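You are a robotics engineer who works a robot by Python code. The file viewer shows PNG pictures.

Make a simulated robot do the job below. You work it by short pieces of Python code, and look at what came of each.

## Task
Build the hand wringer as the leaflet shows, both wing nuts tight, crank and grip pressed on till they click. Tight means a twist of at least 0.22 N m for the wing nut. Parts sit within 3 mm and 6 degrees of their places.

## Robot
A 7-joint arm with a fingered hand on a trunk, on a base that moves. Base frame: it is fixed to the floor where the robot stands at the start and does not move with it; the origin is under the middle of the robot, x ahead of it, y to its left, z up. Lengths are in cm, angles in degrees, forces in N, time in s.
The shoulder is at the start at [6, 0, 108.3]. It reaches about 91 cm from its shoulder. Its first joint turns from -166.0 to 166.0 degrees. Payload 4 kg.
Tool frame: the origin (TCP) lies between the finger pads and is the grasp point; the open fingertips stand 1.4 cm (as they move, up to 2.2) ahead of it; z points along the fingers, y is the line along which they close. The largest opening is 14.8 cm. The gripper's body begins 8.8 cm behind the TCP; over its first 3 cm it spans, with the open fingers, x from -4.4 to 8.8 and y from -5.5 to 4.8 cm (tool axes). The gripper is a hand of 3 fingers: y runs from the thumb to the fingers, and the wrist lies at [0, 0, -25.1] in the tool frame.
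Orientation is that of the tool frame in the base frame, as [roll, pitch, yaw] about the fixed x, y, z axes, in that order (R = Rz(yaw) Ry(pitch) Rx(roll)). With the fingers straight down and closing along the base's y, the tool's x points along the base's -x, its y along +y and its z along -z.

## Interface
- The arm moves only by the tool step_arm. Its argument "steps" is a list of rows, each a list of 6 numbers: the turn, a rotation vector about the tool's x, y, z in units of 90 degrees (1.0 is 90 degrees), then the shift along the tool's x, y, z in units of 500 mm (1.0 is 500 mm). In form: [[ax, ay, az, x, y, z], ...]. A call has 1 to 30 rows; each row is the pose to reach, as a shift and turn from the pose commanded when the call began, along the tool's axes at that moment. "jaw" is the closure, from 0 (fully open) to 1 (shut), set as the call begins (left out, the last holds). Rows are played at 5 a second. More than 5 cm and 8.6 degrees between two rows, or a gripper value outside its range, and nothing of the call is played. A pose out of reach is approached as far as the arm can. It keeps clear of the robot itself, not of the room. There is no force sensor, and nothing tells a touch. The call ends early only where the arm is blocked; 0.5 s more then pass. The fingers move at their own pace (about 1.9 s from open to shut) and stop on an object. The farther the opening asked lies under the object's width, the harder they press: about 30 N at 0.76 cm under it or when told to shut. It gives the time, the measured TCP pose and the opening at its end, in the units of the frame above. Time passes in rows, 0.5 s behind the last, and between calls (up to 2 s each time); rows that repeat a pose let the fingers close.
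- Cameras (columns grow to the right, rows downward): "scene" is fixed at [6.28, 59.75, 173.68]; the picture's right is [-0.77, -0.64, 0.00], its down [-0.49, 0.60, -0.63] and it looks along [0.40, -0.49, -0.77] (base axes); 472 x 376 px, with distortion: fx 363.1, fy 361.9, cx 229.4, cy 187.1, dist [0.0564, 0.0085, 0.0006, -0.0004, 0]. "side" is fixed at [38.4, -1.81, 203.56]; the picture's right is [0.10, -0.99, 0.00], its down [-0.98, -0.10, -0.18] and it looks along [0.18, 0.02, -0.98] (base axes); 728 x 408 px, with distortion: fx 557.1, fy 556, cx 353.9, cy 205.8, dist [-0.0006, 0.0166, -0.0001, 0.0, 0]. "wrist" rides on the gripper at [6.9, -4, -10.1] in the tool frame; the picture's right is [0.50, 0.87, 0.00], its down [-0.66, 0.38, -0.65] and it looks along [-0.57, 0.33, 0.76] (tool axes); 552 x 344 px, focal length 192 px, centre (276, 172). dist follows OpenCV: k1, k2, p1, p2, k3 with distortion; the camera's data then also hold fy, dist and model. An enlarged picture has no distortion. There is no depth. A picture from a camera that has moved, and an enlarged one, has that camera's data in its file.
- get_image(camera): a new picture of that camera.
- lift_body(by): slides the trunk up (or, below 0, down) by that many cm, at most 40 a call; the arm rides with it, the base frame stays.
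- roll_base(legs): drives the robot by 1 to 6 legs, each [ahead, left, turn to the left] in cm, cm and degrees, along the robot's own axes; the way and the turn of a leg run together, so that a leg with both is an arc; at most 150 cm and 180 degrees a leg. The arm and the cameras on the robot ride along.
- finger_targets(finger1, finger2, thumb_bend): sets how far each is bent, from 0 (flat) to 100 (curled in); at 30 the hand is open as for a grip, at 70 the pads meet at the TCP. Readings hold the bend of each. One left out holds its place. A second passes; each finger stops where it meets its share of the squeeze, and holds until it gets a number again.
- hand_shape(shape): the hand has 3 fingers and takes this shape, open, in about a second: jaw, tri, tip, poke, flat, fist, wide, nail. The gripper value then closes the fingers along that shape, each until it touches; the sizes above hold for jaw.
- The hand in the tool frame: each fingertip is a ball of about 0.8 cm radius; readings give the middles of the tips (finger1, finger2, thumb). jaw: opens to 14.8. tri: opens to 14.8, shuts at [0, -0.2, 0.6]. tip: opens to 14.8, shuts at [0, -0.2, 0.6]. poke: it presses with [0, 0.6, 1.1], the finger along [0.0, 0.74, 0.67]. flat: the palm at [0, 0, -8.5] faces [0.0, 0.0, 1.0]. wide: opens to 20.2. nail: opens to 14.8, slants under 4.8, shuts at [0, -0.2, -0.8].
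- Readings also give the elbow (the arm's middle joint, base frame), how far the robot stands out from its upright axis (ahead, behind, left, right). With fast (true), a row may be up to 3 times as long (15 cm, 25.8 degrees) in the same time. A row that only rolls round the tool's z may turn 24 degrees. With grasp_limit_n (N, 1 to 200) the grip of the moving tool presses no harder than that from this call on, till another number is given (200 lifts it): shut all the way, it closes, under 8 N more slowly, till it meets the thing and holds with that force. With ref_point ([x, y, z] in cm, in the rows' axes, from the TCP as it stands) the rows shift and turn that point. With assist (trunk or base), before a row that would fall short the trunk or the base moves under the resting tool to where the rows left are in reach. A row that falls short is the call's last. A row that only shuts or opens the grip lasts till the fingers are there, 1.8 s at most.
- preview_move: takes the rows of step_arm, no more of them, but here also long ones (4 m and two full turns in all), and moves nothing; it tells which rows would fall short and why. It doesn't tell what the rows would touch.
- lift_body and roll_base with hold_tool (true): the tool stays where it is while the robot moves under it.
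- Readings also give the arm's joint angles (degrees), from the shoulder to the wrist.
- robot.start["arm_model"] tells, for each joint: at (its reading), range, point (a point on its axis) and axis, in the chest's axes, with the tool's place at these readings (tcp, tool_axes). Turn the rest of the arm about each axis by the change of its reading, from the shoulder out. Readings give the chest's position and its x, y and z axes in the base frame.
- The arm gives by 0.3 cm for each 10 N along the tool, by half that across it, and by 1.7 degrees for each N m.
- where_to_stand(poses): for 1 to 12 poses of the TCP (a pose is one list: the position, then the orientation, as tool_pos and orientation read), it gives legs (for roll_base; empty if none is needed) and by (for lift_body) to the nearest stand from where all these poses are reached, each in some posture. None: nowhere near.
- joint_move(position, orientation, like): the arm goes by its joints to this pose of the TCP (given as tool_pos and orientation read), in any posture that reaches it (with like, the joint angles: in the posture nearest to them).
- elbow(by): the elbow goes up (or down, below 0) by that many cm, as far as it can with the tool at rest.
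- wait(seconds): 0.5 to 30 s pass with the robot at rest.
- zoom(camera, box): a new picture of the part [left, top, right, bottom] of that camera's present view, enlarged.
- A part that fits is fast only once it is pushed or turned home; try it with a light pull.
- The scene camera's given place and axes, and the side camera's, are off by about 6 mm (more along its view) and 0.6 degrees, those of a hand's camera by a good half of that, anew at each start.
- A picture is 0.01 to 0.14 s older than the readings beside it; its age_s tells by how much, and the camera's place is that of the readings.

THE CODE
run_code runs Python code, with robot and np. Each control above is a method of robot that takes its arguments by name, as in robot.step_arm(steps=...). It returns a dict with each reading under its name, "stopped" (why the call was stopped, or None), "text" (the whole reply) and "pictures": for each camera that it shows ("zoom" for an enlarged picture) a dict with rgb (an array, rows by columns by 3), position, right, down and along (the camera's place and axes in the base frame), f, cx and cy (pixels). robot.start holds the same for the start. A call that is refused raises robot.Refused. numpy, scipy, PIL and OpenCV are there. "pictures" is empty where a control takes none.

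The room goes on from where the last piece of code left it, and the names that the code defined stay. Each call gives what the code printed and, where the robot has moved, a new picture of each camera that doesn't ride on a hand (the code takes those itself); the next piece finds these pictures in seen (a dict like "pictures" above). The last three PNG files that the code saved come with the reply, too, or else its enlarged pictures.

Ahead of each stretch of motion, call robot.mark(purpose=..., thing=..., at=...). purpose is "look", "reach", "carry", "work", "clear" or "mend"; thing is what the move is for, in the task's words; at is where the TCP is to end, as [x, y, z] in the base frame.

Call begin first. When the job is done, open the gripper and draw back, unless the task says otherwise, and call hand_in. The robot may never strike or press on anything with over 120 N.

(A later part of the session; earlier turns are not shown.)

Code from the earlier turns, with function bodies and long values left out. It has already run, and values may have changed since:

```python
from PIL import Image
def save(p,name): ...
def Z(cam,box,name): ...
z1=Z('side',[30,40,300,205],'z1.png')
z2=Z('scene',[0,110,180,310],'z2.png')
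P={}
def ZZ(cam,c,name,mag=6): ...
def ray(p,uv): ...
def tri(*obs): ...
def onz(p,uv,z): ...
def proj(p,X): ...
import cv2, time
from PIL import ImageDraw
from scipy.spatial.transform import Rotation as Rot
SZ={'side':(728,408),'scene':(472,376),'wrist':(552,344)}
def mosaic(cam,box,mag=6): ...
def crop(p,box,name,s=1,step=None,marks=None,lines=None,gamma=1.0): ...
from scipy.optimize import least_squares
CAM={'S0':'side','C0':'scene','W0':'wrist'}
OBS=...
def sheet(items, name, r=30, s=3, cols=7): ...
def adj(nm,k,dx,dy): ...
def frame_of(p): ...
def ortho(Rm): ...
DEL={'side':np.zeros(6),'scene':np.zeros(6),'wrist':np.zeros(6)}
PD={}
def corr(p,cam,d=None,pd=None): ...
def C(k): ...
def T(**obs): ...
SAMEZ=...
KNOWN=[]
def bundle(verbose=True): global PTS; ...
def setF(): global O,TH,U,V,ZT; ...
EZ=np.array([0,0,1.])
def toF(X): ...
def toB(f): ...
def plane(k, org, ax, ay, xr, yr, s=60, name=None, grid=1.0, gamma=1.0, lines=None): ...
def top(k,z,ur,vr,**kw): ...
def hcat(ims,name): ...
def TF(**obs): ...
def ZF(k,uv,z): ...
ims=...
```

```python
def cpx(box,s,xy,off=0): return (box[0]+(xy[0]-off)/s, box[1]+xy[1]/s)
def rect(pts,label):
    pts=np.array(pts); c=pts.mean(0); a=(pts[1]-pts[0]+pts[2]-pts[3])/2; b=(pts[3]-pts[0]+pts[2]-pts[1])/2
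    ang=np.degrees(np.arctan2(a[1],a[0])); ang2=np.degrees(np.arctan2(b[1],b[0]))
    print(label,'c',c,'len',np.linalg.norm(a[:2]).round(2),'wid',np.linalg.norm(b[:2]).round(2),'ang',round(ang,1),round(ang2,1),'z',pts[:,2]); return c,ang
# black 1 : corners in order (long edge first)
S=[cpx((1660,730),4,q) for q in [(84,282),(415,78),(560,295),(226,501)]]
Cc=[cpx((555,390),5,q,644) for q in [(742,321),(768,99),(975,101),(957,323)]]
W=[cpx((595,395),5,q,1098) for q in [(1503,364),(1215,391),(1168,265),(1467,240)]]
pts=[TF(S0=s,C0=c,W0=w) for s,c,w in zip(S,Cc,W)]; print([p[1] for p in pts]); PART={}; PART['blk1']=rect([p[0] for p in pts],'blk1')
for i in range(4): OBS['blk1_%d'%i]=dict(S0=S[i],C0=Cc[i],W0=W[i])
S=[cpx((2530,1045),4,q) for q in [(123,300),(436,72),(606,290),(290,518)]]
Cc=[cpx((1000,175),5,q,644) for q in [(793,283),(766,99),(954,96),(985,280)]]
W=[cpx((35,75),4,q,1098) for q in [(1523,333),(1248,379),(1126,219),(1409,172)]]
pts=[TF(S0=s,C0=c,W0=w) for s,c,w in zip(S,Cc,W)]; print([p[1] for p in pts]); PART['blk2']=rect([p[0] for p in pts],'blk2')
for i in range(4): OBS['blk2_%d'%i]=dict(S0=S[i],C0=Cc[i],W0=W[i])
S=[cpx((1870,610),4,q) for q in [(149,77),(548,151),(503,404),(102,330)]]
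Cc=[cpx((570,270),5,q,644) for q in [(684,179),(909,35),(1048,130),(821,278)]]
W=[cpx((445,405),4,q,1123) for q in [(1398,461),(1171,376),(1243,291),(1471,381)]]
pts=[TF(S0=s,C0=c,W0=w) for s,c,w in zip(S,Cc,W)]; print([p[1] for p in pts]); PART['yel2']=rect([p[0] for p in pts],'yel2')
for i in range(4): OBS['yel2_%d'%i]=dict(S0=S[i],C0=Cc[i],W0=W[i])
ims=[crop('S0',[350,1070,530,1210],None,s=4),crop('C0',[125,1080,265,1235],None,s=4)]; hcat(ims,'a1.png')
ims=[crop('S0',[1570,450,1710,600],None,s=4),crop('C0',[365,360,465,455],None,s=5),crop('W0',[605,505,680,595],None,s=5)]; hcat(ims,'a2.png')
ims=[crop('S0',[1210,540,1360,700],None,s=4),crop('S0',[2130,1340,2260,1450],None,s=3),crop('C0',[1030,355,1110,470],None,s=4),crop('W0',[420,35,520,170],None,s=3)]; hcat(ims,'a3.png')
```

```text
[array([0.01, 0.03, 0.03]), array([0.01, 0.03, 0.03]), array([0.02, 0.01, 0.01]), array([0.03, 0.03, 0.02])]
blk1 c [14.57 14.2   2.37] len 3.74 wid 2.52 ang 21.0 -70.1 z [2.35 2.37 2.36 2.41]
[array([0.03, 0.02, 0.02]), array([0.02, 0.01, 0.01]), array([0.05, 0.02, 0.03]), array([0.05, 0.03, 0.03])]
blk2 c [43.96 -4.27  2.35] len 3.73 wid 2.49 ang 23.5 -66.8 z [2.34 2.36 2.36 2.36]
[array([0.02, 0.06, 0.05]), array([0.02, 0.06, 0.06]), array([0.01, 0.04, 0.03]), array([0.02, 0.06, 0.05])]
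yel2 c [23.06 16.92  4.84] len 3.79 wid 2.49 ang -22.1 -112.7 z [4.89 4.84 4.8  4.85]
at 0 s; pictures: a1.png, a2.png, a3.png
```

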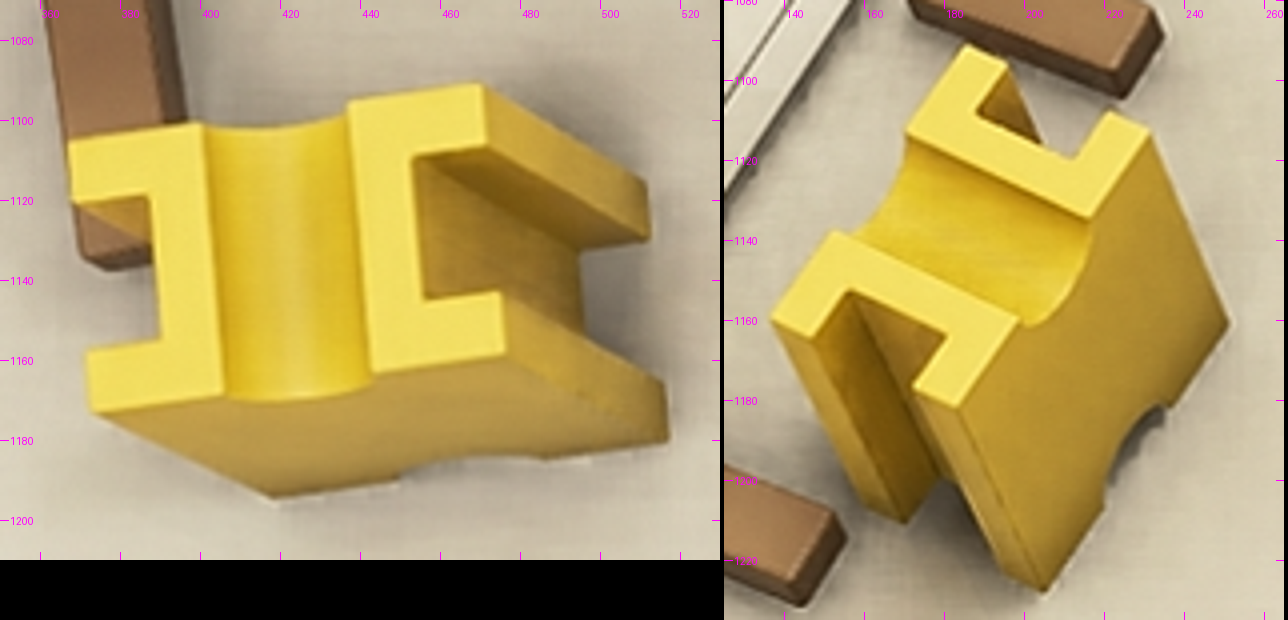

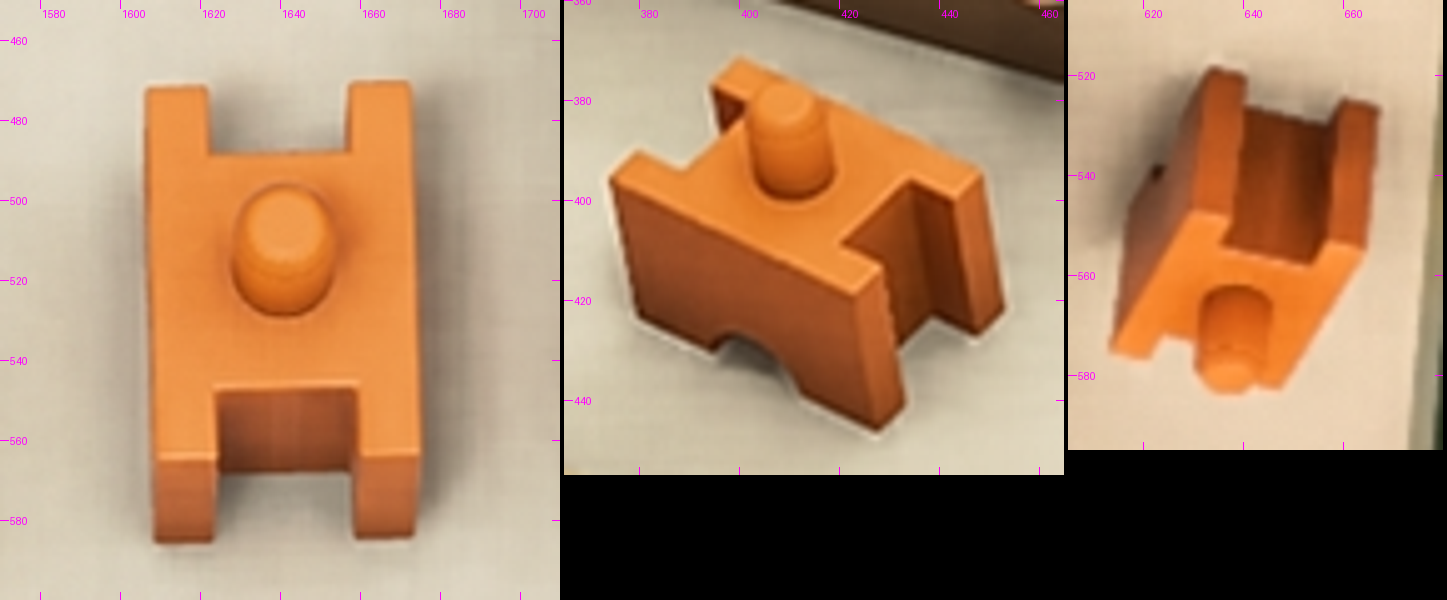

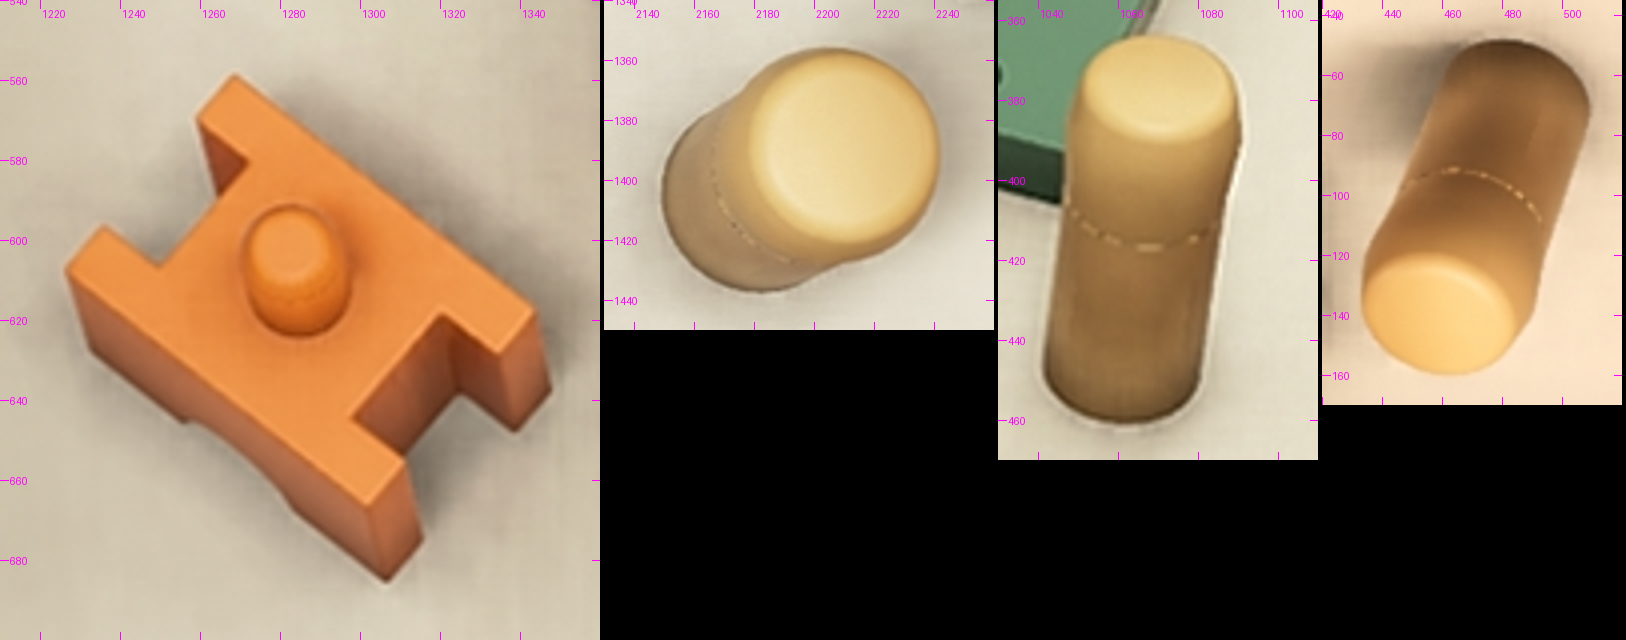

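```python
S=[cpx((350,1070),4,q) for q in [(68,141),(484,83),(506,353),(89,413)]]
Cc=[cpx((125,1080),4,q,724) for q in [(770,318),(965,44),(1151,130),(958,408)]]
pts=[TF(S0=s,C0=c) for s,c in zip(S,Cc)]; print([p[1] for p in pts]); PART['yel1']=rect([p[0] for p in pts],'yel1')
for i in range(4): OBS['yel1_%d'%i]=dict(S0=S[i],C0=Cc[i])
S=[cpx((1570,450),4,q) for q in [(153,459),(146,88),(411,81),(419,453)]]
Cc=[cpx((365,360),5,q,564) for q in [(854,296),(609,179),(739,58),(982,173)]]
pts=[TF(S0=s,C0=c) for s,c in zip(S,Cc)]; print([p[1] for p in pts]); PART['org2']=rect([p[0] for p in pts],'org2')
for i in range(4): OBS['org2_%d'%i]=dict(S0=S[i],C0=Cc[i])
print('peg',TF(S0=cpx((1570,450),4,(286,224)),C0=cpx((365,360),5,(785,98),564),W0=cpx((605,505),5,(1227,377),1068)))
zo=PART['org2'][0][2]
PART['org1']=rect([ZF('S0',cpx((1210,540),4,q),zo) for q in [(235,74),(537,311),(369,506),(65,268)]],'org1')
print('grip top',TF(S0=cpx((2130,1340),3,(845,148),604),C0=cpx((1030,355),4,(1158,87),998),W0=cpx((420,35),3,(1441,316),1322)))
print('crank hub',TF(S0=(171,1477),C0=(261,1481)))
print('tray corner',TF(S0=(714,1721),C0=(714,1207)),TF(S0=(990,1643),C0=(779,1019)),TF(S0=(591,1183),C0=(304,1085)),TF(S0=(859,1112),C0=(393,911)))
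top('S0',2.7,(-34,-16),(-13,13),s=45,name='a1.png');
top('S0',0.6,(-50,-36),(-12,7),s=60,name='a2.png');
top('S0',3.5,(13,52),(20,40),s=40,name='a3.png');
```

```text
[array([0.01, 0.01]), array([0.02, 0.02]), array([0., 0.]), array([0.01, 0.01])]
yel1 c [-35.14  11.17   4.71] len 3.76 wid 2.54 ang -3.1 -93.5 z [4.7  4.69 4.72 4.73]
[array([0.01, 0.01]), array([0., 0.]), array([0.01, 0.01]), array([0., 0.])]
org2 c [13.24 26.04  2.29] len 3.76 wid 2.54 ang 79.3 -9.5 z [2.32 2.3  2.26 2.28]
peg (array([13.26, 26.  ,  3.59]), array([0.01, 0.01, 0.03]))
org1 c [-0.8  25.06  2.29] len 3.76 wid 2.5 ang -50.8 -140.9 z [2.29 2.29 2.29 2.29]
grip top (array([ 25.91, -11.17,   5.85]), array([0.05, 0.03, 0.04]))
crank hub (array([-46.61,   0.95,   2.25]), array([0.04, 0.04]))
tray corner (array([-28.55, -11.74,   2.85]), array([0.06, 0.06])) (array([-18.47, -10.91,   2.74]), array([0.06, 0.06])) (array([-29.98,   8.51,   2.46]), array([0.06, 0.06])) (array([-19.89,   9.2 ,   2.48]), array([0.02, 0.02]))
at 0 s; pictures: a1.png, a2.png, a3.png
```

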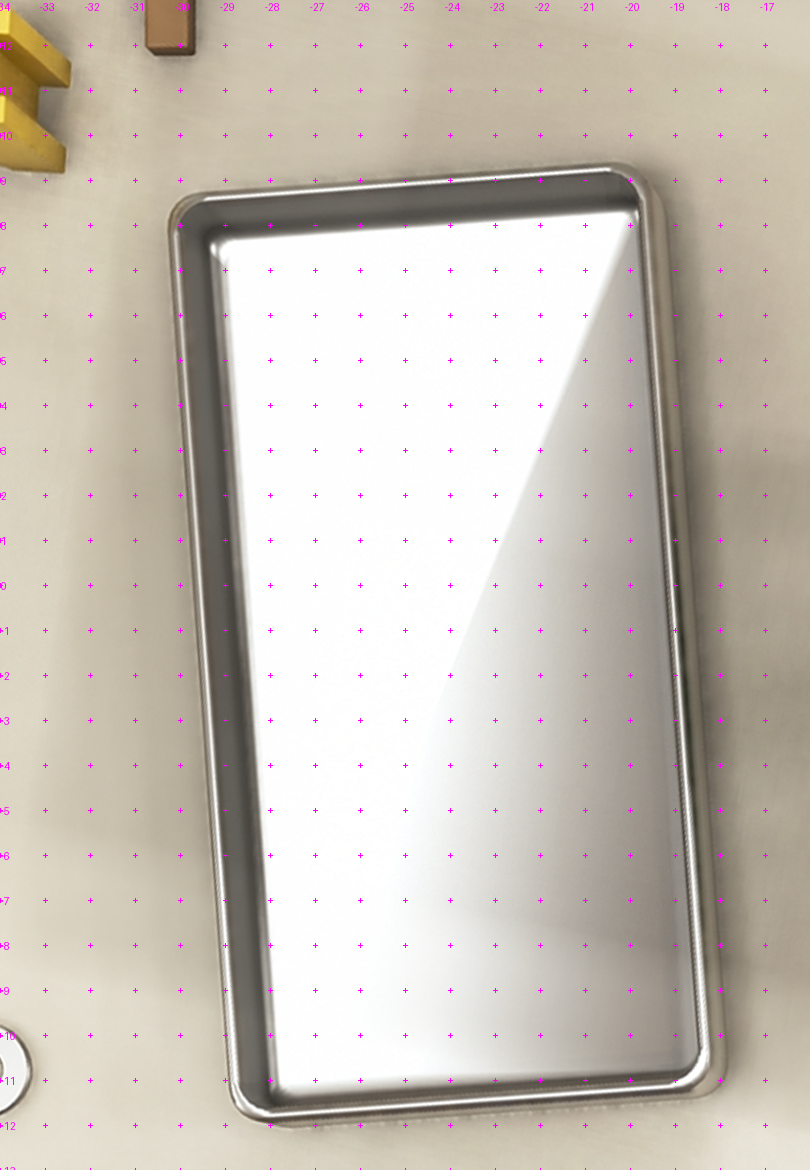

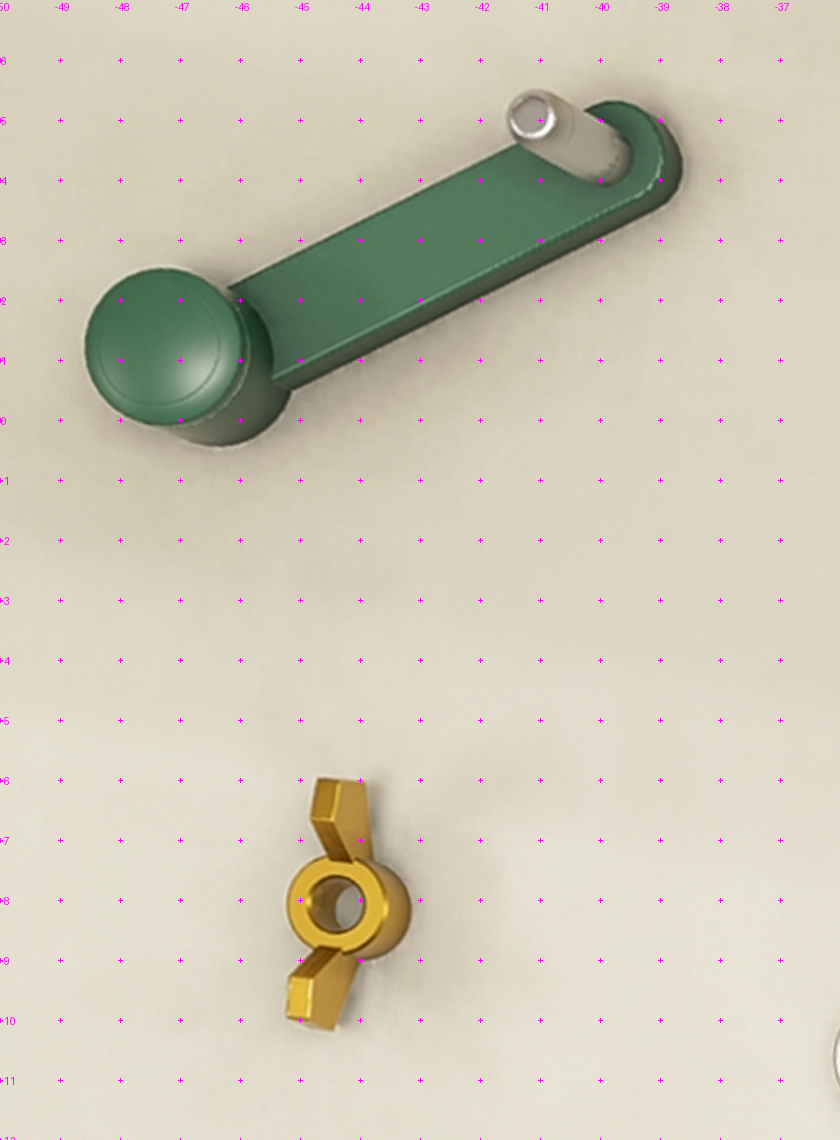

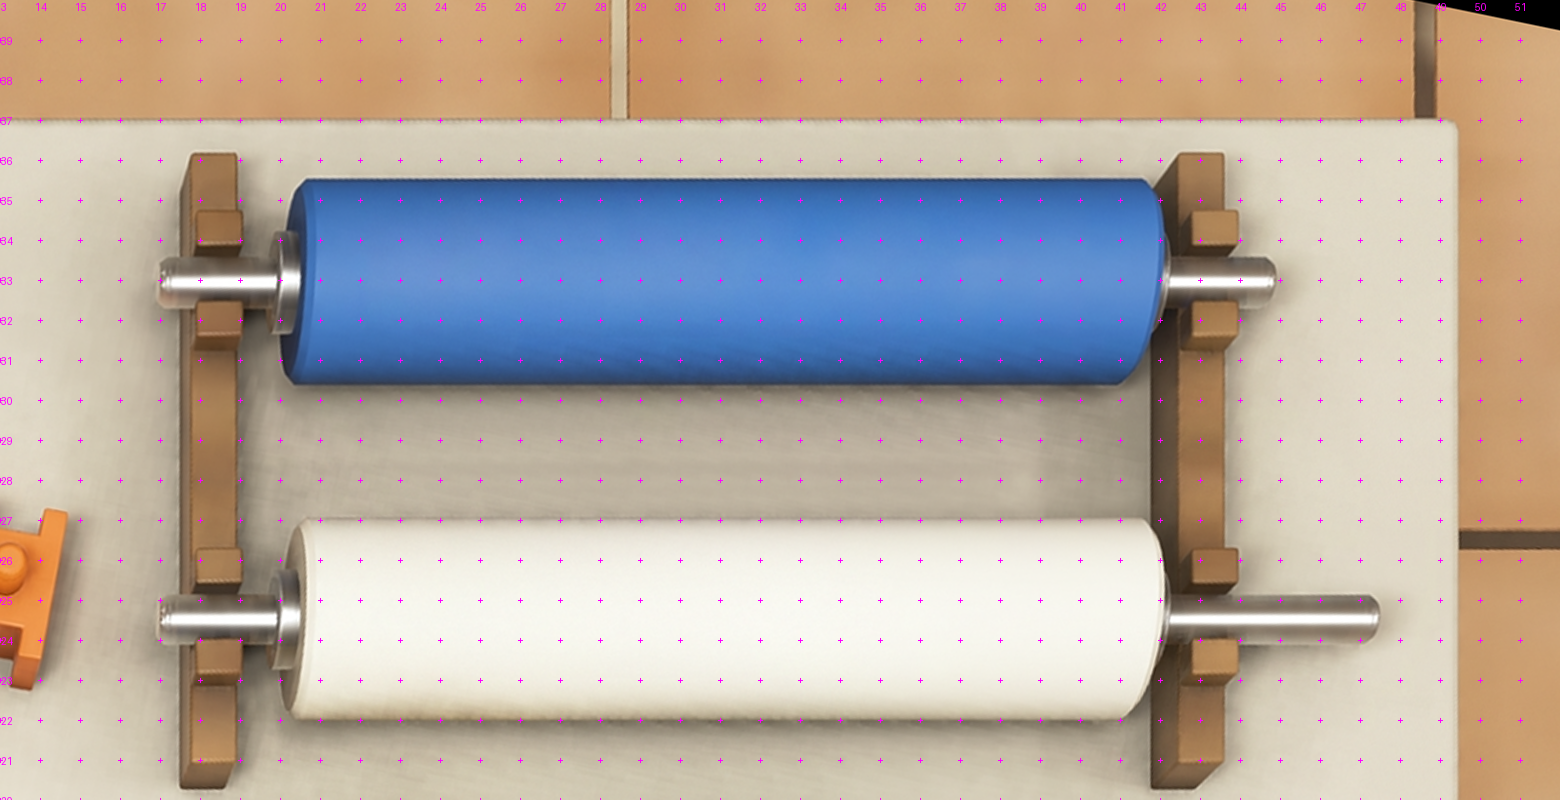

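```python
r=robot.zoom(camera='side',box=[200,240,500,408]); P['sBase']=r['pictures']['zoom']; CAM['sBase']='side'; save(P['sBase'],'a1.png')
r=robot.zoom(camera='scene',box=[190,150,472,376]); P['cBase']=r['pictures']['zoom']; CAM['cBase']='scene'; save(P['cBase'],'a2.png')
CAM['z1']='side';CAM['z2']='scene';P['z1']=z1;P['z2']=z2
print('leaf TR',TF(z1=(604,22),z2=(226,14)),'BR',TF(z1=(677,300),z2=(337,151)),'BL',TF(z1=(224,390),z2=(192,371)))
print('table corners',ZF('S0',(148,1933),0),ZF('S0',(2850,1368),0),ZF('S0',(2492,67),0))
print('robot',toF([0,0,ZT]))
print('board far hole',ZF('S0',(1395,323),1.98),[ZF('S0',q,1.98) for q in [(1326,297),(1550-100,272),(1597,765+200),(1468,990)]])
print(TF(S0=(1846-100,521),C0=(459,353)),TF(S0=(1701,316),C0=(337,317)))
hcat([plane('C0',[20.3,0,0],[0,1,0],[0,0,1],(20,38),(-1,9),s=60)],'a3.png')
```

```text
leaf TR (array([-5.72, 31.07, 26.35]), array([0.03, 0.03])) BR (array([-5.76, 16.01,  0.66]), array([0.05, 0.05])) BL (array([-47.66,  16.15,   0.37]), array([0.05, 0.05]))
table corners [-50.46 -14.83  -0.  ] [ 50.76 -14.9   -0.  ] [50.83 38.55 -0.  ]
robot [-12.29 -54.83   0.  ]
board far hole [ 5.58 35.85  1.98] [array([ 3.16, 37.44,  1.98]), array([ 8.09, 37.48,  1.98]), array([8.02, 9.22, 1.98]), array([3.11, 9.26, 1.98])]
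(array([17.11, 24.81,  2.88]), array([0.06, 0.06])) (array([17.16, 33.29,  2.91]), array([0.03, 0.03]))
at 0 s; pictures: a1.png, a2.png, a3.png
```

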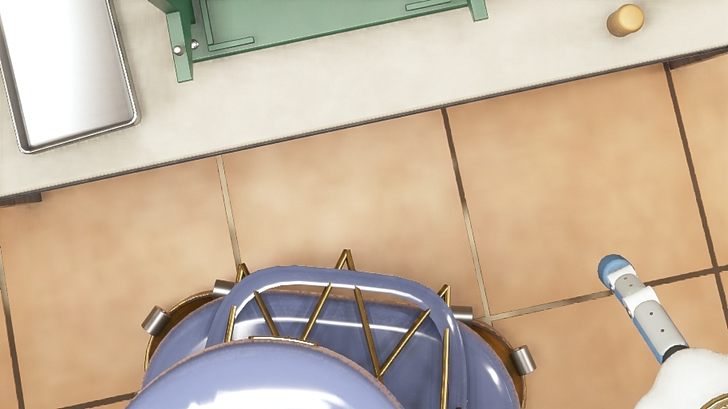

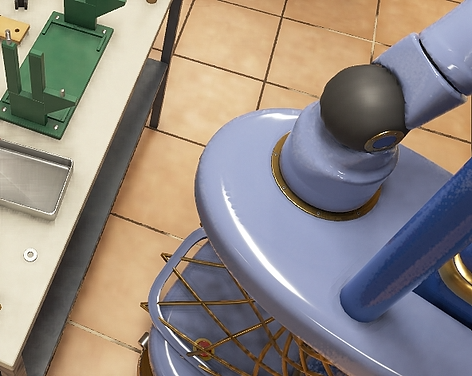

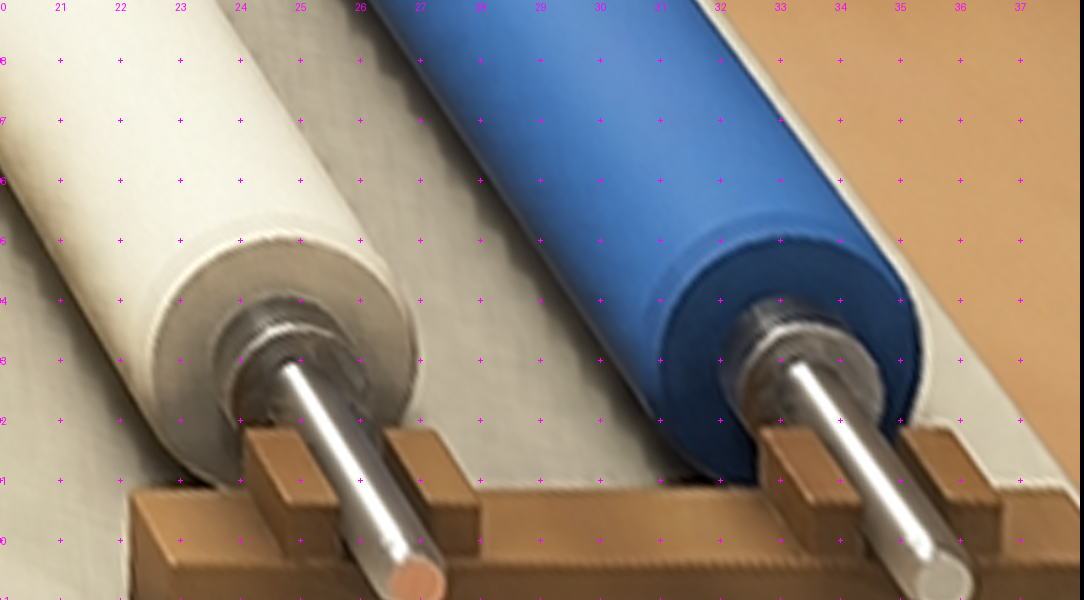

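```python
for s,c in [((347,251),(161,254)),((243,264),(142,304)),((347,251),(142,304)),((447,286),(161,254))]:
    print(T(sBase=s,cBase=c))
for z in (10,25,40): print(z,[onz(C('sBase'),q,z) for q in [(347,251),(243,264),(447,286),(152,322),(525,360),(310,266)]])
for z in (85,90,95): print(z,[onz(C('sBase'),q,z) for q in [(270,340),(130,405),(400,405)]], onz(C('cBase'),(196,170),z))
AM=robot.start['arm_model']
def Rv(v): return Rot.from_rotvec(v).as_matrix()
def fk(q):
    Rm=np.eye(3); t=np.zeros(3); pts=[]
    for i in range(7):
        a=np.array(AM['axis'][i]); a=a/np.linalg.norm(a); p=np.array(AM['point'][i]); Ri=Rv(a*np.radians(q[i]-AM['at'][i]))
        pts.append(Rm@p+t); t=Rm@(p-Ri@p)+t; Rm=Rm@Ri
    return Rm@np.array(AM['tcp'])+t, Rm@ortho(np.array(AM['tool_axes']).T), np.array(pts)
print(fk([0,0,0,0,0,0,0]))
print(fk([0,30,0,60,0,90,0]))
```

```text
(array([27.21, -0.05, 26.31]), array([0.24, 0.24]))
(array([24.03, 12.87, 26.11]), array([0.01, 0.01]))
(array([26.43,  1.11, -7.93]), array([1.92, 1.92]))
(array([ 26.42, -11.84,   4.3 ]), array([5.09, 5.09]))
10 [array([25.93, -0.01, 10.  ]), array([22.72, 14.21, 10.  ]), array([ 22.62, -14.31,  10.  ]), array([13.73, 25.79, 10.  ]), array([ 13.89, -25.89,  10.  ]), array([23.39,  4.9 , 10.  ])]
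25 [array([26.91, -0.15, 25.  ]), array([23.95, 12.97, 25.  ]), array([ 23.86, -13.34,  25.  ]), array([15.66, 23.66, 25.  ]), array([ 15.8 , -24.02,  25.  ]), array([24.57,  4.38, 25.  ])]
40 [array([27.89, -0.29, 40.  ]), array([25.18, 11.73, 40.  ]), array([ 25.1 , -12.38,  40.  ]), array([17.58, 21.52, 40.  ]), array([ 17.71, -22.16,  40.  ]), array([25.75,  3.86, 40.  ])]
85 [array([22.91,  5.  , 85.  ]), array([16.53, 16.07, 85.  ]), array([18.8 , -6.44, 85.  ])] [22.67  8.42 85.  ]
90 [array([23.57,  4.71, 90.  ]), array([17.46, 15.31, 90.  ]), array([19.63, -6.24, 90.  ])] [21.75 11.31 90.  ]
95 [array([24.23,  4.42, 95.  ]), array([18.39, 14.56, 95.  ]), array([20.46, -6.05, 95.  ])] [20.83 14.2  95.  ]
(array([ 6.01, -0.02, 91.07]), array([[ 0., -1.,  0.],
       [ 1.,  0., -0.],
       [ 0.,  0.,  1.]]), array([[  6.  ,   0.  , -16.17],
       [  6.  ,   0.  ,   0.02],
       [  6.01,  -0.  ,  10.11],
       [  9.66,  -0.01,  33.67],
       [  6.02,  -0.01,  44.02],
       [  6.02,  -0.01,  66.01],
       [  6.02,  -0.01,  73.01]]))
(array([58.33, -0.02,  5.92]), array([[ 0.,  1., -0.],
       [ 1., -0., -0.],
       [-0., -0., -1.]]), array([[  6.  ,   0.  , -16.17],
       [  6.  ,   0.  ,   0.02],
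       [ 11.05,  -0.  ,   8.76],
       [ 26.  ,  -0.01,  27.33],
       [ 36.34,  -0.01,  30.98],
       [ 58.33,  -0.02,  30.98],
       [ 58.33,  -0.02,  23.98]]))
at 0 s; pictures: none, as the robot has not moved
```

```python
def RFB(): return np.array([U,V,EZ]).T   # F -> base
def Rz(d): return Rv(np.array([0,0,1.])*np.radians(d))
def Ra(ax,d): ax=np.array(ax,float); return Rv(ax/np.linalg.norm(ax)*np.radians(d))
def down(phi):
    t=np.radians(phi); y=np.array([np.cos(t),np.sin(t),0]); z=np.array([0,0,-1.]); return np.array([np.cross(y,z),y,z]).T
def rd_pose(r): return np.array(r['tool_pos'],float),Rot.from_euler('xyz',r['orientation'],degrees=True).as_matrix()
LAST=robot.start; LOG=[]
CMD=[np.array([25.91,-22.06,117.40]),Rot.from_euler('xyz',[180,0,180],degrees=True).as_matrix()]
def cmdF(): return toF(CMD[0]),RFB().T@CMD[1]
def nowF(r=None):
    p,Rm=rd_pose(r or LAST); return toF(p),RFB().T@Rm
def rang(A,B): return np.degrees(Rot.from_matrix(A.T@B).magnitude())
def slerp(A,B,t): return A@Rv(Rot.from_matrix(A.T@B).as_rotvec()*t)
def lerp(a,b,t): return (a[0]+(b[0]-a[0])*t,slerp(a[1],b[1],t))
def plan(wps,start=None,v=4.6,w=8.0,acc=0.4,vend=0.12):
    """wps: list of dict(p,R,v,blend) in F coords -> list of poses at 5 Hz"""
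    cur=start or cmdF(); N=[cur]; vs=[]; bl=[]
    for q in wps:
        N.append((np.array(q.get('p',N[-1][0]),float),q.get('R',N[-1][1]))); vs.append(q.get('v',v)); bl.append(q.get('b',4.0))
    L=[max(np.linalg.norm(N[i+1][0]-N[i][0]),1e-6) for i in range(len(vs))]
    dense=[(N[0],vs[0])]; t0=0
    for i in range(len(vs)):
        last=i==len(vs)-1
        b=0 if last else min(bl[i],L[i]*(0.5 if i>0 else 0.8),L[i+1]*(0.5 if i+1<len(vs)-1 else 0.8))
        t1=1-b/L[i]
        for t in np.linspace(t0,t1,40)[1:]: dense.append((lerp(N[i],N[i+1],t),vs[i]))
        if not last:
            A=lerp(N[i],N[i+1],t1); t0=b/L[i+1]; B=lerp(N[i+1],N[i+2],t0)
            for t in np.linspace(0,1,20)[1:]: dense.append((lerp(lerp(A,N[i+1],t),lerp(N[i+1],B,t),t),vs[i]+(vs[i+1]-vs[i])*t))
    ds=[];lim=[]
    for (a,_),(b,vv) in zip(dense[:-1],dense[1:]):
        d=np.linalg.norm(b[0]-a[0]); an=rang(a[1],b[1]); s=max(d/v,an/w,1e-9); ds.append(s); lim.append(s/max(s,d/vv))
    ds=np.array(ds); sp=np.array(lim)
    sp[0]=min(sp[0],0.15); sp[-1]=min(sp[-1],vend)
    for i in range(1,len(sp)): sp[i]=min(sp[i],np.sqrt(sp[i-1]**2+2*acc*ds[i]))
    for i in range(len(sp)-2,-1,-1): sp[i]=min(sp[i],np.sqrt(sp[i+1]**2+2*acc*ds[i]))
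    tt=np.concatenate([[0],np.cumsum(ds/sp)]); n=max(1,int(np.ceil(tt[-1]))); out=[]
    for t in np.linspace(0,tt[-1],n+1)[1:]:
        j=min(np.searchsorted(tt,t,side='right')-1,len(ds)-1); out.append(lerp(dense[j][0],dense[j+1][0],min(1,(t-tt[j])/(tt[j+1]-tt[j]))))
    return out
def rows_of(path,start=None):
    p0,R0=start or cmdF()
    return [[float(x) for x in np.concatenate([Rot.from_matrix(R0.T@Rm).as_rotvec()/(np.pi/2),R0.T@(p-p0)/50])] for p,Rm in path]
def yawF(Rm): return np.degrees(np.arctan2(Rm[1,1],Rm[0,1]))
def report(r):
    global LAST
    LAST=r; p,Rm=nowF(r); pc,Rc=cmdF()
    e=Rot.from_matrix(Rm@Rc.T).as_rotvec()*180/np.pi
    LOG.append((r['clock'],CMD[0].copy(),CMD[1].copy(),{k:v for k,v in r.items() if k not in('pictures',)}))
    print('t',r['clock'],'stopped',r['stopped'],'| cmd',pc,'phi %.1f'%yawF(Rc),'| read-cmd',p-pc,e)
    print('   open',r['opening'],r['shape'],'bend',r['bend'],'tips',r['fingertips'])
    print('   q',r['joint angles'],'elbowF',toF(r['elbow']),'chest',r['chest position'])
def sync(r=None):
    p,Rm=rd_pose(r or LAST); CMD[0]=p; CMD[1]=Rm
def play(path,jaw=None,**kw):
    i=0
    while i<len(path):
        part=path[i:i+30]; a=dict(steps=rows_of(part),**kw)
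        if jaw is not None and i==0: a['jaw']=float(jaw)
        r=robot.step_arm(**a)
        CMD[0]=toB(part[-1][0]); CMD[1]=RFB()@part[-1][1]
        report(r)
        if r['stopped']: print('STOPPED:',r['text']); return r
        i+=30
    return r
def prev(path):
    idx=sorted(set(np.linspace(0,len(path)-1,min(30,len(path))).astype(int)))
    r=robot.preview_move(steps=rows_of([path[i] for i in idx])); print(len(path),'rows;',r['text'][:600]); return r
def mark(purpose,thing,pF): robot.mark(purpose=purpose,thing=thing,at=[round(float(x),1) for x in toB(pF)])
def shot(cam,name,box=None):
    r=robot.get_image(camera=cam) if box is None else robot.zoom(camera=cam,box=[int(round(b)) for b in box])
    p=r['pictures'][cam if box is None else 'zoom']; p=dict(p); p['tool']=rd_pose(LAST); p['cmd']=(CMD[0].copy(),CMD[1].copy()); P[name]=p; CAM[name]=cam; return p
def base_leg(uF,vF,head=None,r=None):
    r=r or LAST; cp=np.array(r['chest position']); ax=np.array(r['chest axes']); h=np.degrees(np.arctan2(ax[0][1],ax[0][0]))
    head=TH if head is None else head; d=toB([uF,vF,0])-cp; d[2]=0; dh=head-h
    l=Rz(-(h+dh/2))@d/np.sinc(np.radians(dh/2)/np.pi); return [round(float(l[0]),1),round(float(l[1]),1),round(float(dh),1)]
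print(base_leg(0,-44.5))
# finger joints from the scene enlargement (finger 2)
CAM['cH']='scene'; pt,Rt=rd_pose(robot.start)
rad=np.array([-0.866,0.5,0]); nrm=np.array([0.5,0.866,0])
for uv,off in [((181,162),0),((131,210),0.85),((104,244),0.8),((93,258),0)]:
    o,d=ray(C('cH'),uv); o=Rt.T@(o-pt); d=Rt.T@d; t=(off-o@nrm)/(d@nrm); X=o+t*d; print(round(X@rad,2),round(X[2],2))
poses=[]
def pose6(p,Rm): return [float(x) for x in np.concatenate([toB(p),Rot.from_matrix(RFB()@Rm).as_euler('xyz',degrees=True)])]
print(robot.where_to_stand(poses=[pose6([-26,-1.2,2],down(184)),pose6([0,2,3],down(90)),pose6([5.6,23.4,3],down(180)),pose6([44,-4,3],down(110))])['text'])
```

```text
[12.1, -10.6, 17.5]
4.44 -8.76
7.05 -5.01
8.26 -1.82
8.62 0.09
legs: [[22.5, -7.5, 0.0]]
by: 0.0
at 0 s; pictures: scene, side
```

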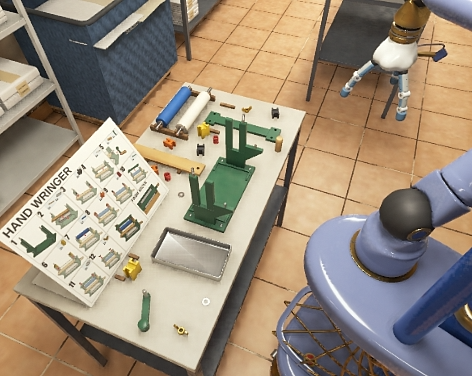

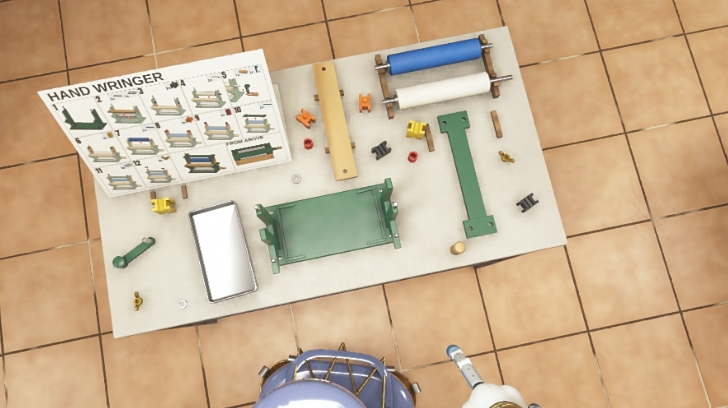

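```python
mark('reach','tray',[-26,-1.2,12])
r=robot.roll_base(legs=[base_leg(0,-44.5)]); print(r['text']); sync(r); report(r)
r=robot.lift_body(by=6.0); sync(r); report(r); print(toF(r['chest position']),r['chest axes'],r['trunk travel left (down, up)'])
```

```text
clock: 1.9
tool_pos: [44.97, -21.79, 117.37]
orientation: [179.9, 0.0, -162.6]
opening: 14.79
shape: jaw
bend: [30.0, 30.0, 30.0]
fingertips: [[7.12, 4.07, 0.58], [-7.07, 4.13, 0.59], [-0.06, -8.27, 0.56]]
joint angles: [-47.0, -39.7, -56.1, 106.7, -32.3, 96.9, -96.2]
elbow: [13.56, -26.18, 135.51]
trunk travel left (down, up): [-51.8, 7.2]
robot x, y, heading: [13.84, -8.75, 17.1]
stands out: [34.2, 34.1, 32.8, 32.2]
chest position: [13.64, -8.51, 108.34]
chest axes: [[0.9541, 0.2995, 0.0002], [-0.2995, 0.9541, -0.0001], [-0.0003, 0.0, 1.0]]
t 1.9 stopped None | cmd [ 22.03 -18.51  37.04] phi 179.9 | read-cmd [0. 0. 0.] [0. 0. 0.]
   open 14.79 jaw bend [30.0, 30.0, 30.0] tips [[7.12, 4.07, 0.58], [-7.07, 4.13, 0.59], [-0.06, -8.27, 0.56]]
   q [-47.0, -39.7, -56.1, 106.7, -32.3, 96.9, -96.2] elbowF [ 16.76 -49.78  55.18] chest [13.64, -8.51, 108.34]
t 3.1 stopped None | cmd [ 22.05 -18.68  42.92] phi 179.9 | read-cmd [0. 0. 0.] [0. 0. 0.]
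   open 14.79 jaw bend [30.0, 30.0, 30.0] tips [[7.12, 4.07, 0.58], [-7.07, 4.13, 0.59], [-0.06, -8.27, 0.56]]
   q [-46.9, -39.7, -56.0, 106.6, -32.2, 97.0, -96.3] elbowF [ 16.02 -50.13  61.1 ] chest [13.57, -8.57, 114.04]
[ -0.03 -44.47  33.71] [[0.9542, 0.2992, 0.0], [-0.2992, 0.9542, 0.0], [0.0, 0.0, 1.0]] [-57.8, 1.2]
at 3 s; pictures: scene, side
```

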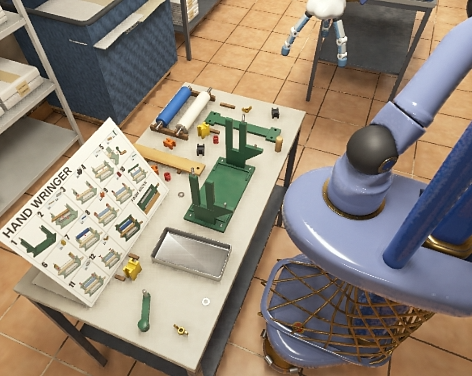

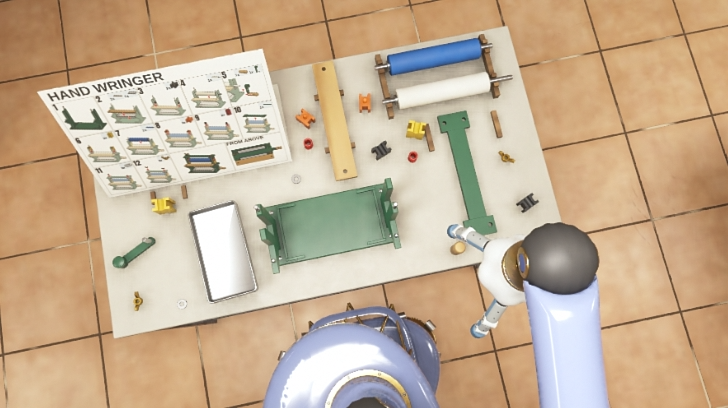

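```python
p=shot('wrist','w1'); save(p,'a1.png')
for p,r_ in ((P['w0'],robot.start),(P['w1'],LAST)):
    pt,Rt=rd_pose(r_); print(Rt.T@(p['position']-pt),(Rt.T@frame_of(p)).T.round(3).tolist())
GRP={'W0':'W0'}
def circ(r,n=48):
    a=np.linspace(0,2*np.pi,n,endpoint=False); N=np.c_[np.cos(a),np.sin(a)]; return r*N,N
def poly(vs,step=0.08,closed=True):
    vs=np.array(vs,float); Pp=[];N=[]
    for a,b in zip(vs,np.roll(vs,-1,0) if closed else vs[1:]):
        L=np.linalg.norm(b-a); n=max(2,int(L/step)); t=(np.arange(n)+.5)/n; d=(b-a)/L
        Pp.append(a+t[:,None]*(b-a)); N.append(np.tile([d[1],-d[0]],(n,1)))
    return np.vstack(Pp),np.vstack(N)
def rot2(o,ang):
    R2=Rz(ang)[:2,:2]; return o[0]@R2.T,o[1]@R2.T
def join(*os): return np.vstack([o[0] for o in os]),np.vstack([o[1] for o in os])
HV=[(-1.88,-1.26),(1.88,-1.26),(1.88,-.68),(1.18,-.68),(1.18,.68),(1.88,.68),(1.88,1.26),(-1.88,1.26),(-1.88,.68),(-1.18,.68),(-1.18,-.68),(-1.88,-.68)]
CR=[(.67,-1.26),(1.88,-1.26),(1.88,-.68),(1.18,-.68),(1.18,.68),(1.88,.68),(1.88,1.26),(.67,1.26)]
H2=join(poly(CR),rot2(poly(CR),180)); H1=poly(HV)
from scipy import ndimage as ndi
def rectify(p,c,half,s,ax=(1,0,0),ay=(0,1,0)):
    g=np.arange(-half,half+1e-9,1/s); Xg,Yg=np.meshgrid(g,g); Fp=np.array(c,float)+Xg[...,None]*np.array(ax,float)+Yg[...,None]*np.array(ay,float)
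    uv=proj(p,toB(Fp.reshape(-1,3))).reshape(len(g),len(g),2).astype(np.float32)-0.5
    return cv2.remap(np.asarray(p['rgb']).astype(np.float32),uv[...,0],uv[...,1],cv2.INTER_CUBIC,borderMode=cv2.BORDER_REPLICATE),g
def match(k,c,o,search=0.6,angs=(0,),s=50,ax=(1,0,0),ay=(0,1,0),lab=''):
    p=C(k); half=np.round(np.abs(o[0]).max()*(1.3 if len(angs)>1 else 1)+search+0.3,1); a,g=rectify(p,c,half,s,ax,ay)
    b=cv2.GaussianBlur(np.sqrt(np.maximum(a,1)),(0,0),1.2); gx=cv2.Sobel(b,cv2.CV_32F,1,0); gy=cv2.Sobel(b,cv2.CV_32F,0,1)
    n=int(search*s); best=None
    for an in angs:
        Pp,N=rot2(o,an); acc=np.zeros((2*n+1,2*n+1),np.float32)
        for q,nn in zip(Pp,N):
            cx,cy=(q-g[0])*s
            G=cv2.getRectSubPix(gx,(2*n+1,2*n+1),(float(cx),float(cy)))*nn[0]+cv2.getRectSubPix(gy,(2*n+1,2*n+1),(float(cx),float(cy)))*nn[1]
            acc+=np.sqrt(np.linalg.norm(G,axis=2))
        acc/=len(Pp); j=np.unravel_index(acc.argmax(),acc.shape)
        if best is None or acc[j]>best[0]: best=(acc[j],an,(np.array(j[::-1])-n)/s,np.median(acc))
    sc,an,d,med=best; cc=np.array(c,float)+d[0]*np.array(ax,float)+d[1]*np.array(ay,float)
    im=Image.fromarray(a.clip(0,255).astype('uint8')[::-1]); f=200/im.width; im=im.resize((200,200),Image.BICUBIC); dr=ImageDraw.Draw(im)
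    for q in rot2(o,an)[0]+d: dr.point(((q[0]-g[0])*s*f+f/2-.5,200-((q[1]-g[0])*s*f+f/2)-.5),fill=(0,255,255))
    dr.text((2,2),'%s %.2f %.2f a%.1f'%(lab,d[0],d[1],an),fill=(255,0,255))
    return dict(c=cc,ang=an,d=d,uv=tuple(proj(p,toB(cc))),im=im,score=sc/med)
def tiles(ims,name,cols=7):
    o=Image.new('RGB',(200*min(cols,len(ims)),200*(-(-len(ims)//cols))))
    for i,t in enumerate(ims): o.paste(t,(200*(i%cols),200*(i//cols)))
    o.save(name)
LM={'wash1':join(circ(1.05),circ(.48,24)),'wash2':join(circ(1.05),circ(.48,24))}
for n in ['barFL','barFR','barNL','barNR','bh1']: LM[n]=circ(.49)
for n,o in [('blk1',H2),('blk2',H2),('yel1',H2),('yel2',H2),('org1',H1),('org2',H1)]:
    LM[n]=rot2(o,PART[n][1]-0.3); PTS[n]=toB(PART[n][0])
for n in list(OBS):
    if n[:3] in('blk','yel','org'): del OBS[n]
ims=[]
for n in LM:
    for k in ['S0','C0','W0']:
        if k=='W0' and n in('wash2','org1','yel1') or (k=='C0' and n=='org1'): continue
        m=match(k,toF(PTS[n]),LM[n],search=0.3,lab=n+k); ims.append(m['im'])
        if n[:3] in('blk','yel','org'): OBS.setdefault(n,{})[k]=m['uv']
tiles(ims,'a2.png')
```

```text
[  6.73  -3.78 -10.12] [[0.5, 0.866, 0.004], [-0.653, 0.381, -0.654], [-0.568, 0.325, 0.756]]
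[  6.79  -3.87 -10.19] [[0.499, 0.866, 0.002], [-0.656, 0.379, -0.653], [-0.566, 0.325, 0.758]]
at 3 s; pictures: a1.png, a2.png
```

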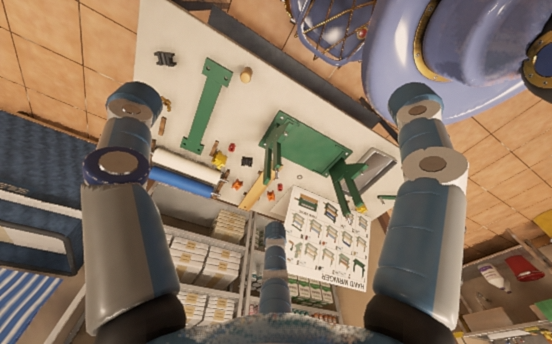

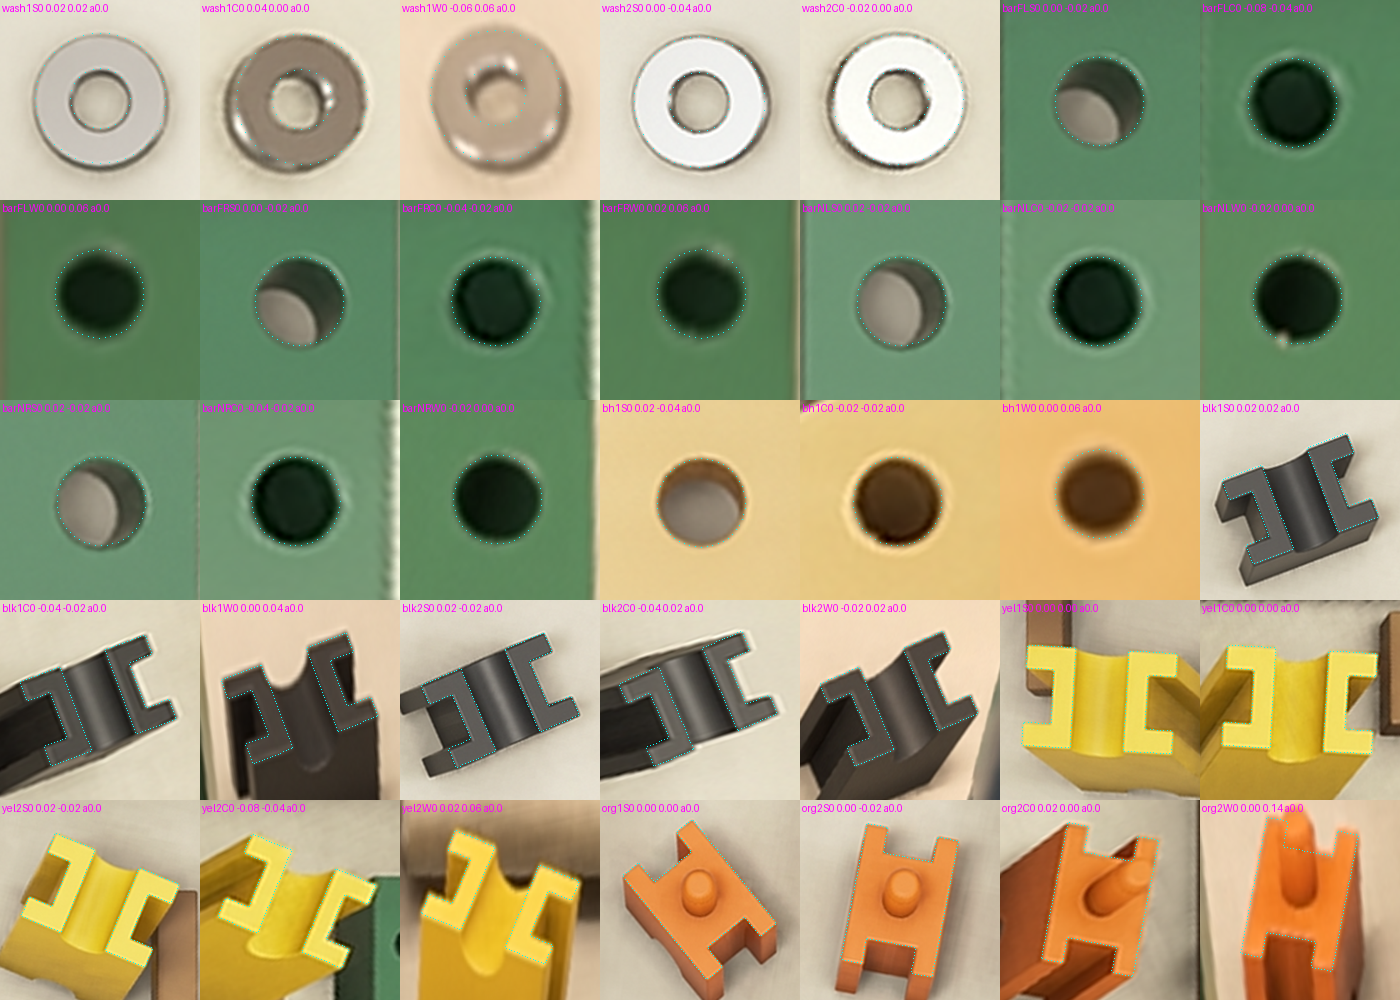

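```python
import itertools
PT=poly([(-.43,-.9),(.43,-.9),(.43,.9),(-.43,.9)],0.06)
PTS['postLF']=toB([-12.45,-2.35,21.05]);PTS['postRB']=toB([12.47,2.33,21.05]); LM['postLF']=PT; LM['postRB']=PT
RB=poly([(-2.05,-.28),(2.05,-.28),(2.05,.28),(-2.05,.28)],0.08)
for n,c in dict(ribLB=(-9,5.8),ribLF=(-9,-5.93),ribRB=(9.12,5.8),ribRF=(9.12,-5.93)).items(): PTS[n]=toB([c[0],c[1],1.7]); LM[n]=RB
LM['studL']=circ(.33,24);LM['studR']=circ(.33,24)
ims=[]
for n in ['postLF','postRB','ribLB','ribLF','ribRB','ribRF','studL','studR']:
    for k in ['S0','C0']:
        m=match(k,toF(PTS[n]),LM[n],search=0.2,lab=n+k); ims.append(m['im'])
        if n[:4]=='post': OBS.setdefault(n,{})[k]=m['uv']
tiles(ims,'a1.png',8)
def C(k): return corr(P[k],CAM[k],pd=PD.get(GRP.get(k)))
def zoom_at(cam,XF,name,half=3.0,grp=None,base=None):
    W,H=SZ[cam]
    p0=corr(base,cam) if base is not None else None
    X=toB(XF); v=X-p0['position']; dep=v@p0['along']
    if dep<2: return None
    uv=proj(p0,X)
    if cam!='wrist':
        x=(uv-[p0['cx'],p0['cy']])/p0['f']; r2=x@x; k1,k2=(0.0564,0.0085) if cam=='scene' else (-0.0006,0.0166); uv=x*(1+k1*r2+k2*r2*r2)*p0['f']+[p0['cx'],p0['cy']]
    if not(4<uv[0]<W-4 and 4<uv[1]<H-4): return None
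    mag=float(np.clip(H/(2*half*p0['f']/dep),1,6)); w,h=W/mag,H/mag
    l=min(max(uv[0]-w/2,0),W-w); t=min(max(uv[1]-h/2,0),H-h)
    p=shot(cam,name,[l,t,l+w,t+h])
    if grp: GRP[name]=grp
    return p
BASE={'side':{k:v for k,v in robot.start['pictures']['side'].items() if k!='rgb'},'scene':{k:v for k,v in robot.start['pictures']['scene'].items() if k!='rgb'}}
PEND={}
def survey(g,names,search=0.6,out='a2.png'):
    b=shot('wrist',g); GRP[g]=g; ims=[]; PEND.clear()
    for n in names:
        p=zoom_at('wrist',toF(PTS[n]),g+'_'+n,half=np.abs(LM[n][0]).max()+1.5,grp=g,base=b)
        if p is None: continue
        m=match(g+'_'+n,toF(PTS[n]),LM[n],search=search,lab=n); ims.append(m['im']); PEND[n]=(g+'_'+n,m['uv'])
    if ims: tiles(ims,out)
def accept(drop=()):
    for n,(k,uv) in PEND.items():
        if n not in drop: OBS.setdefault(n,{})[k]=uv
    PEND.clear()
survey('w1',['wash1','barFL','barFR','barNL','barNR','bh1','blk1','blk2','yel2','yel1','org2','postLF','postRB','studL','studR'])
```

```text
at 3 s; pictures: a1.png, a2.png
```

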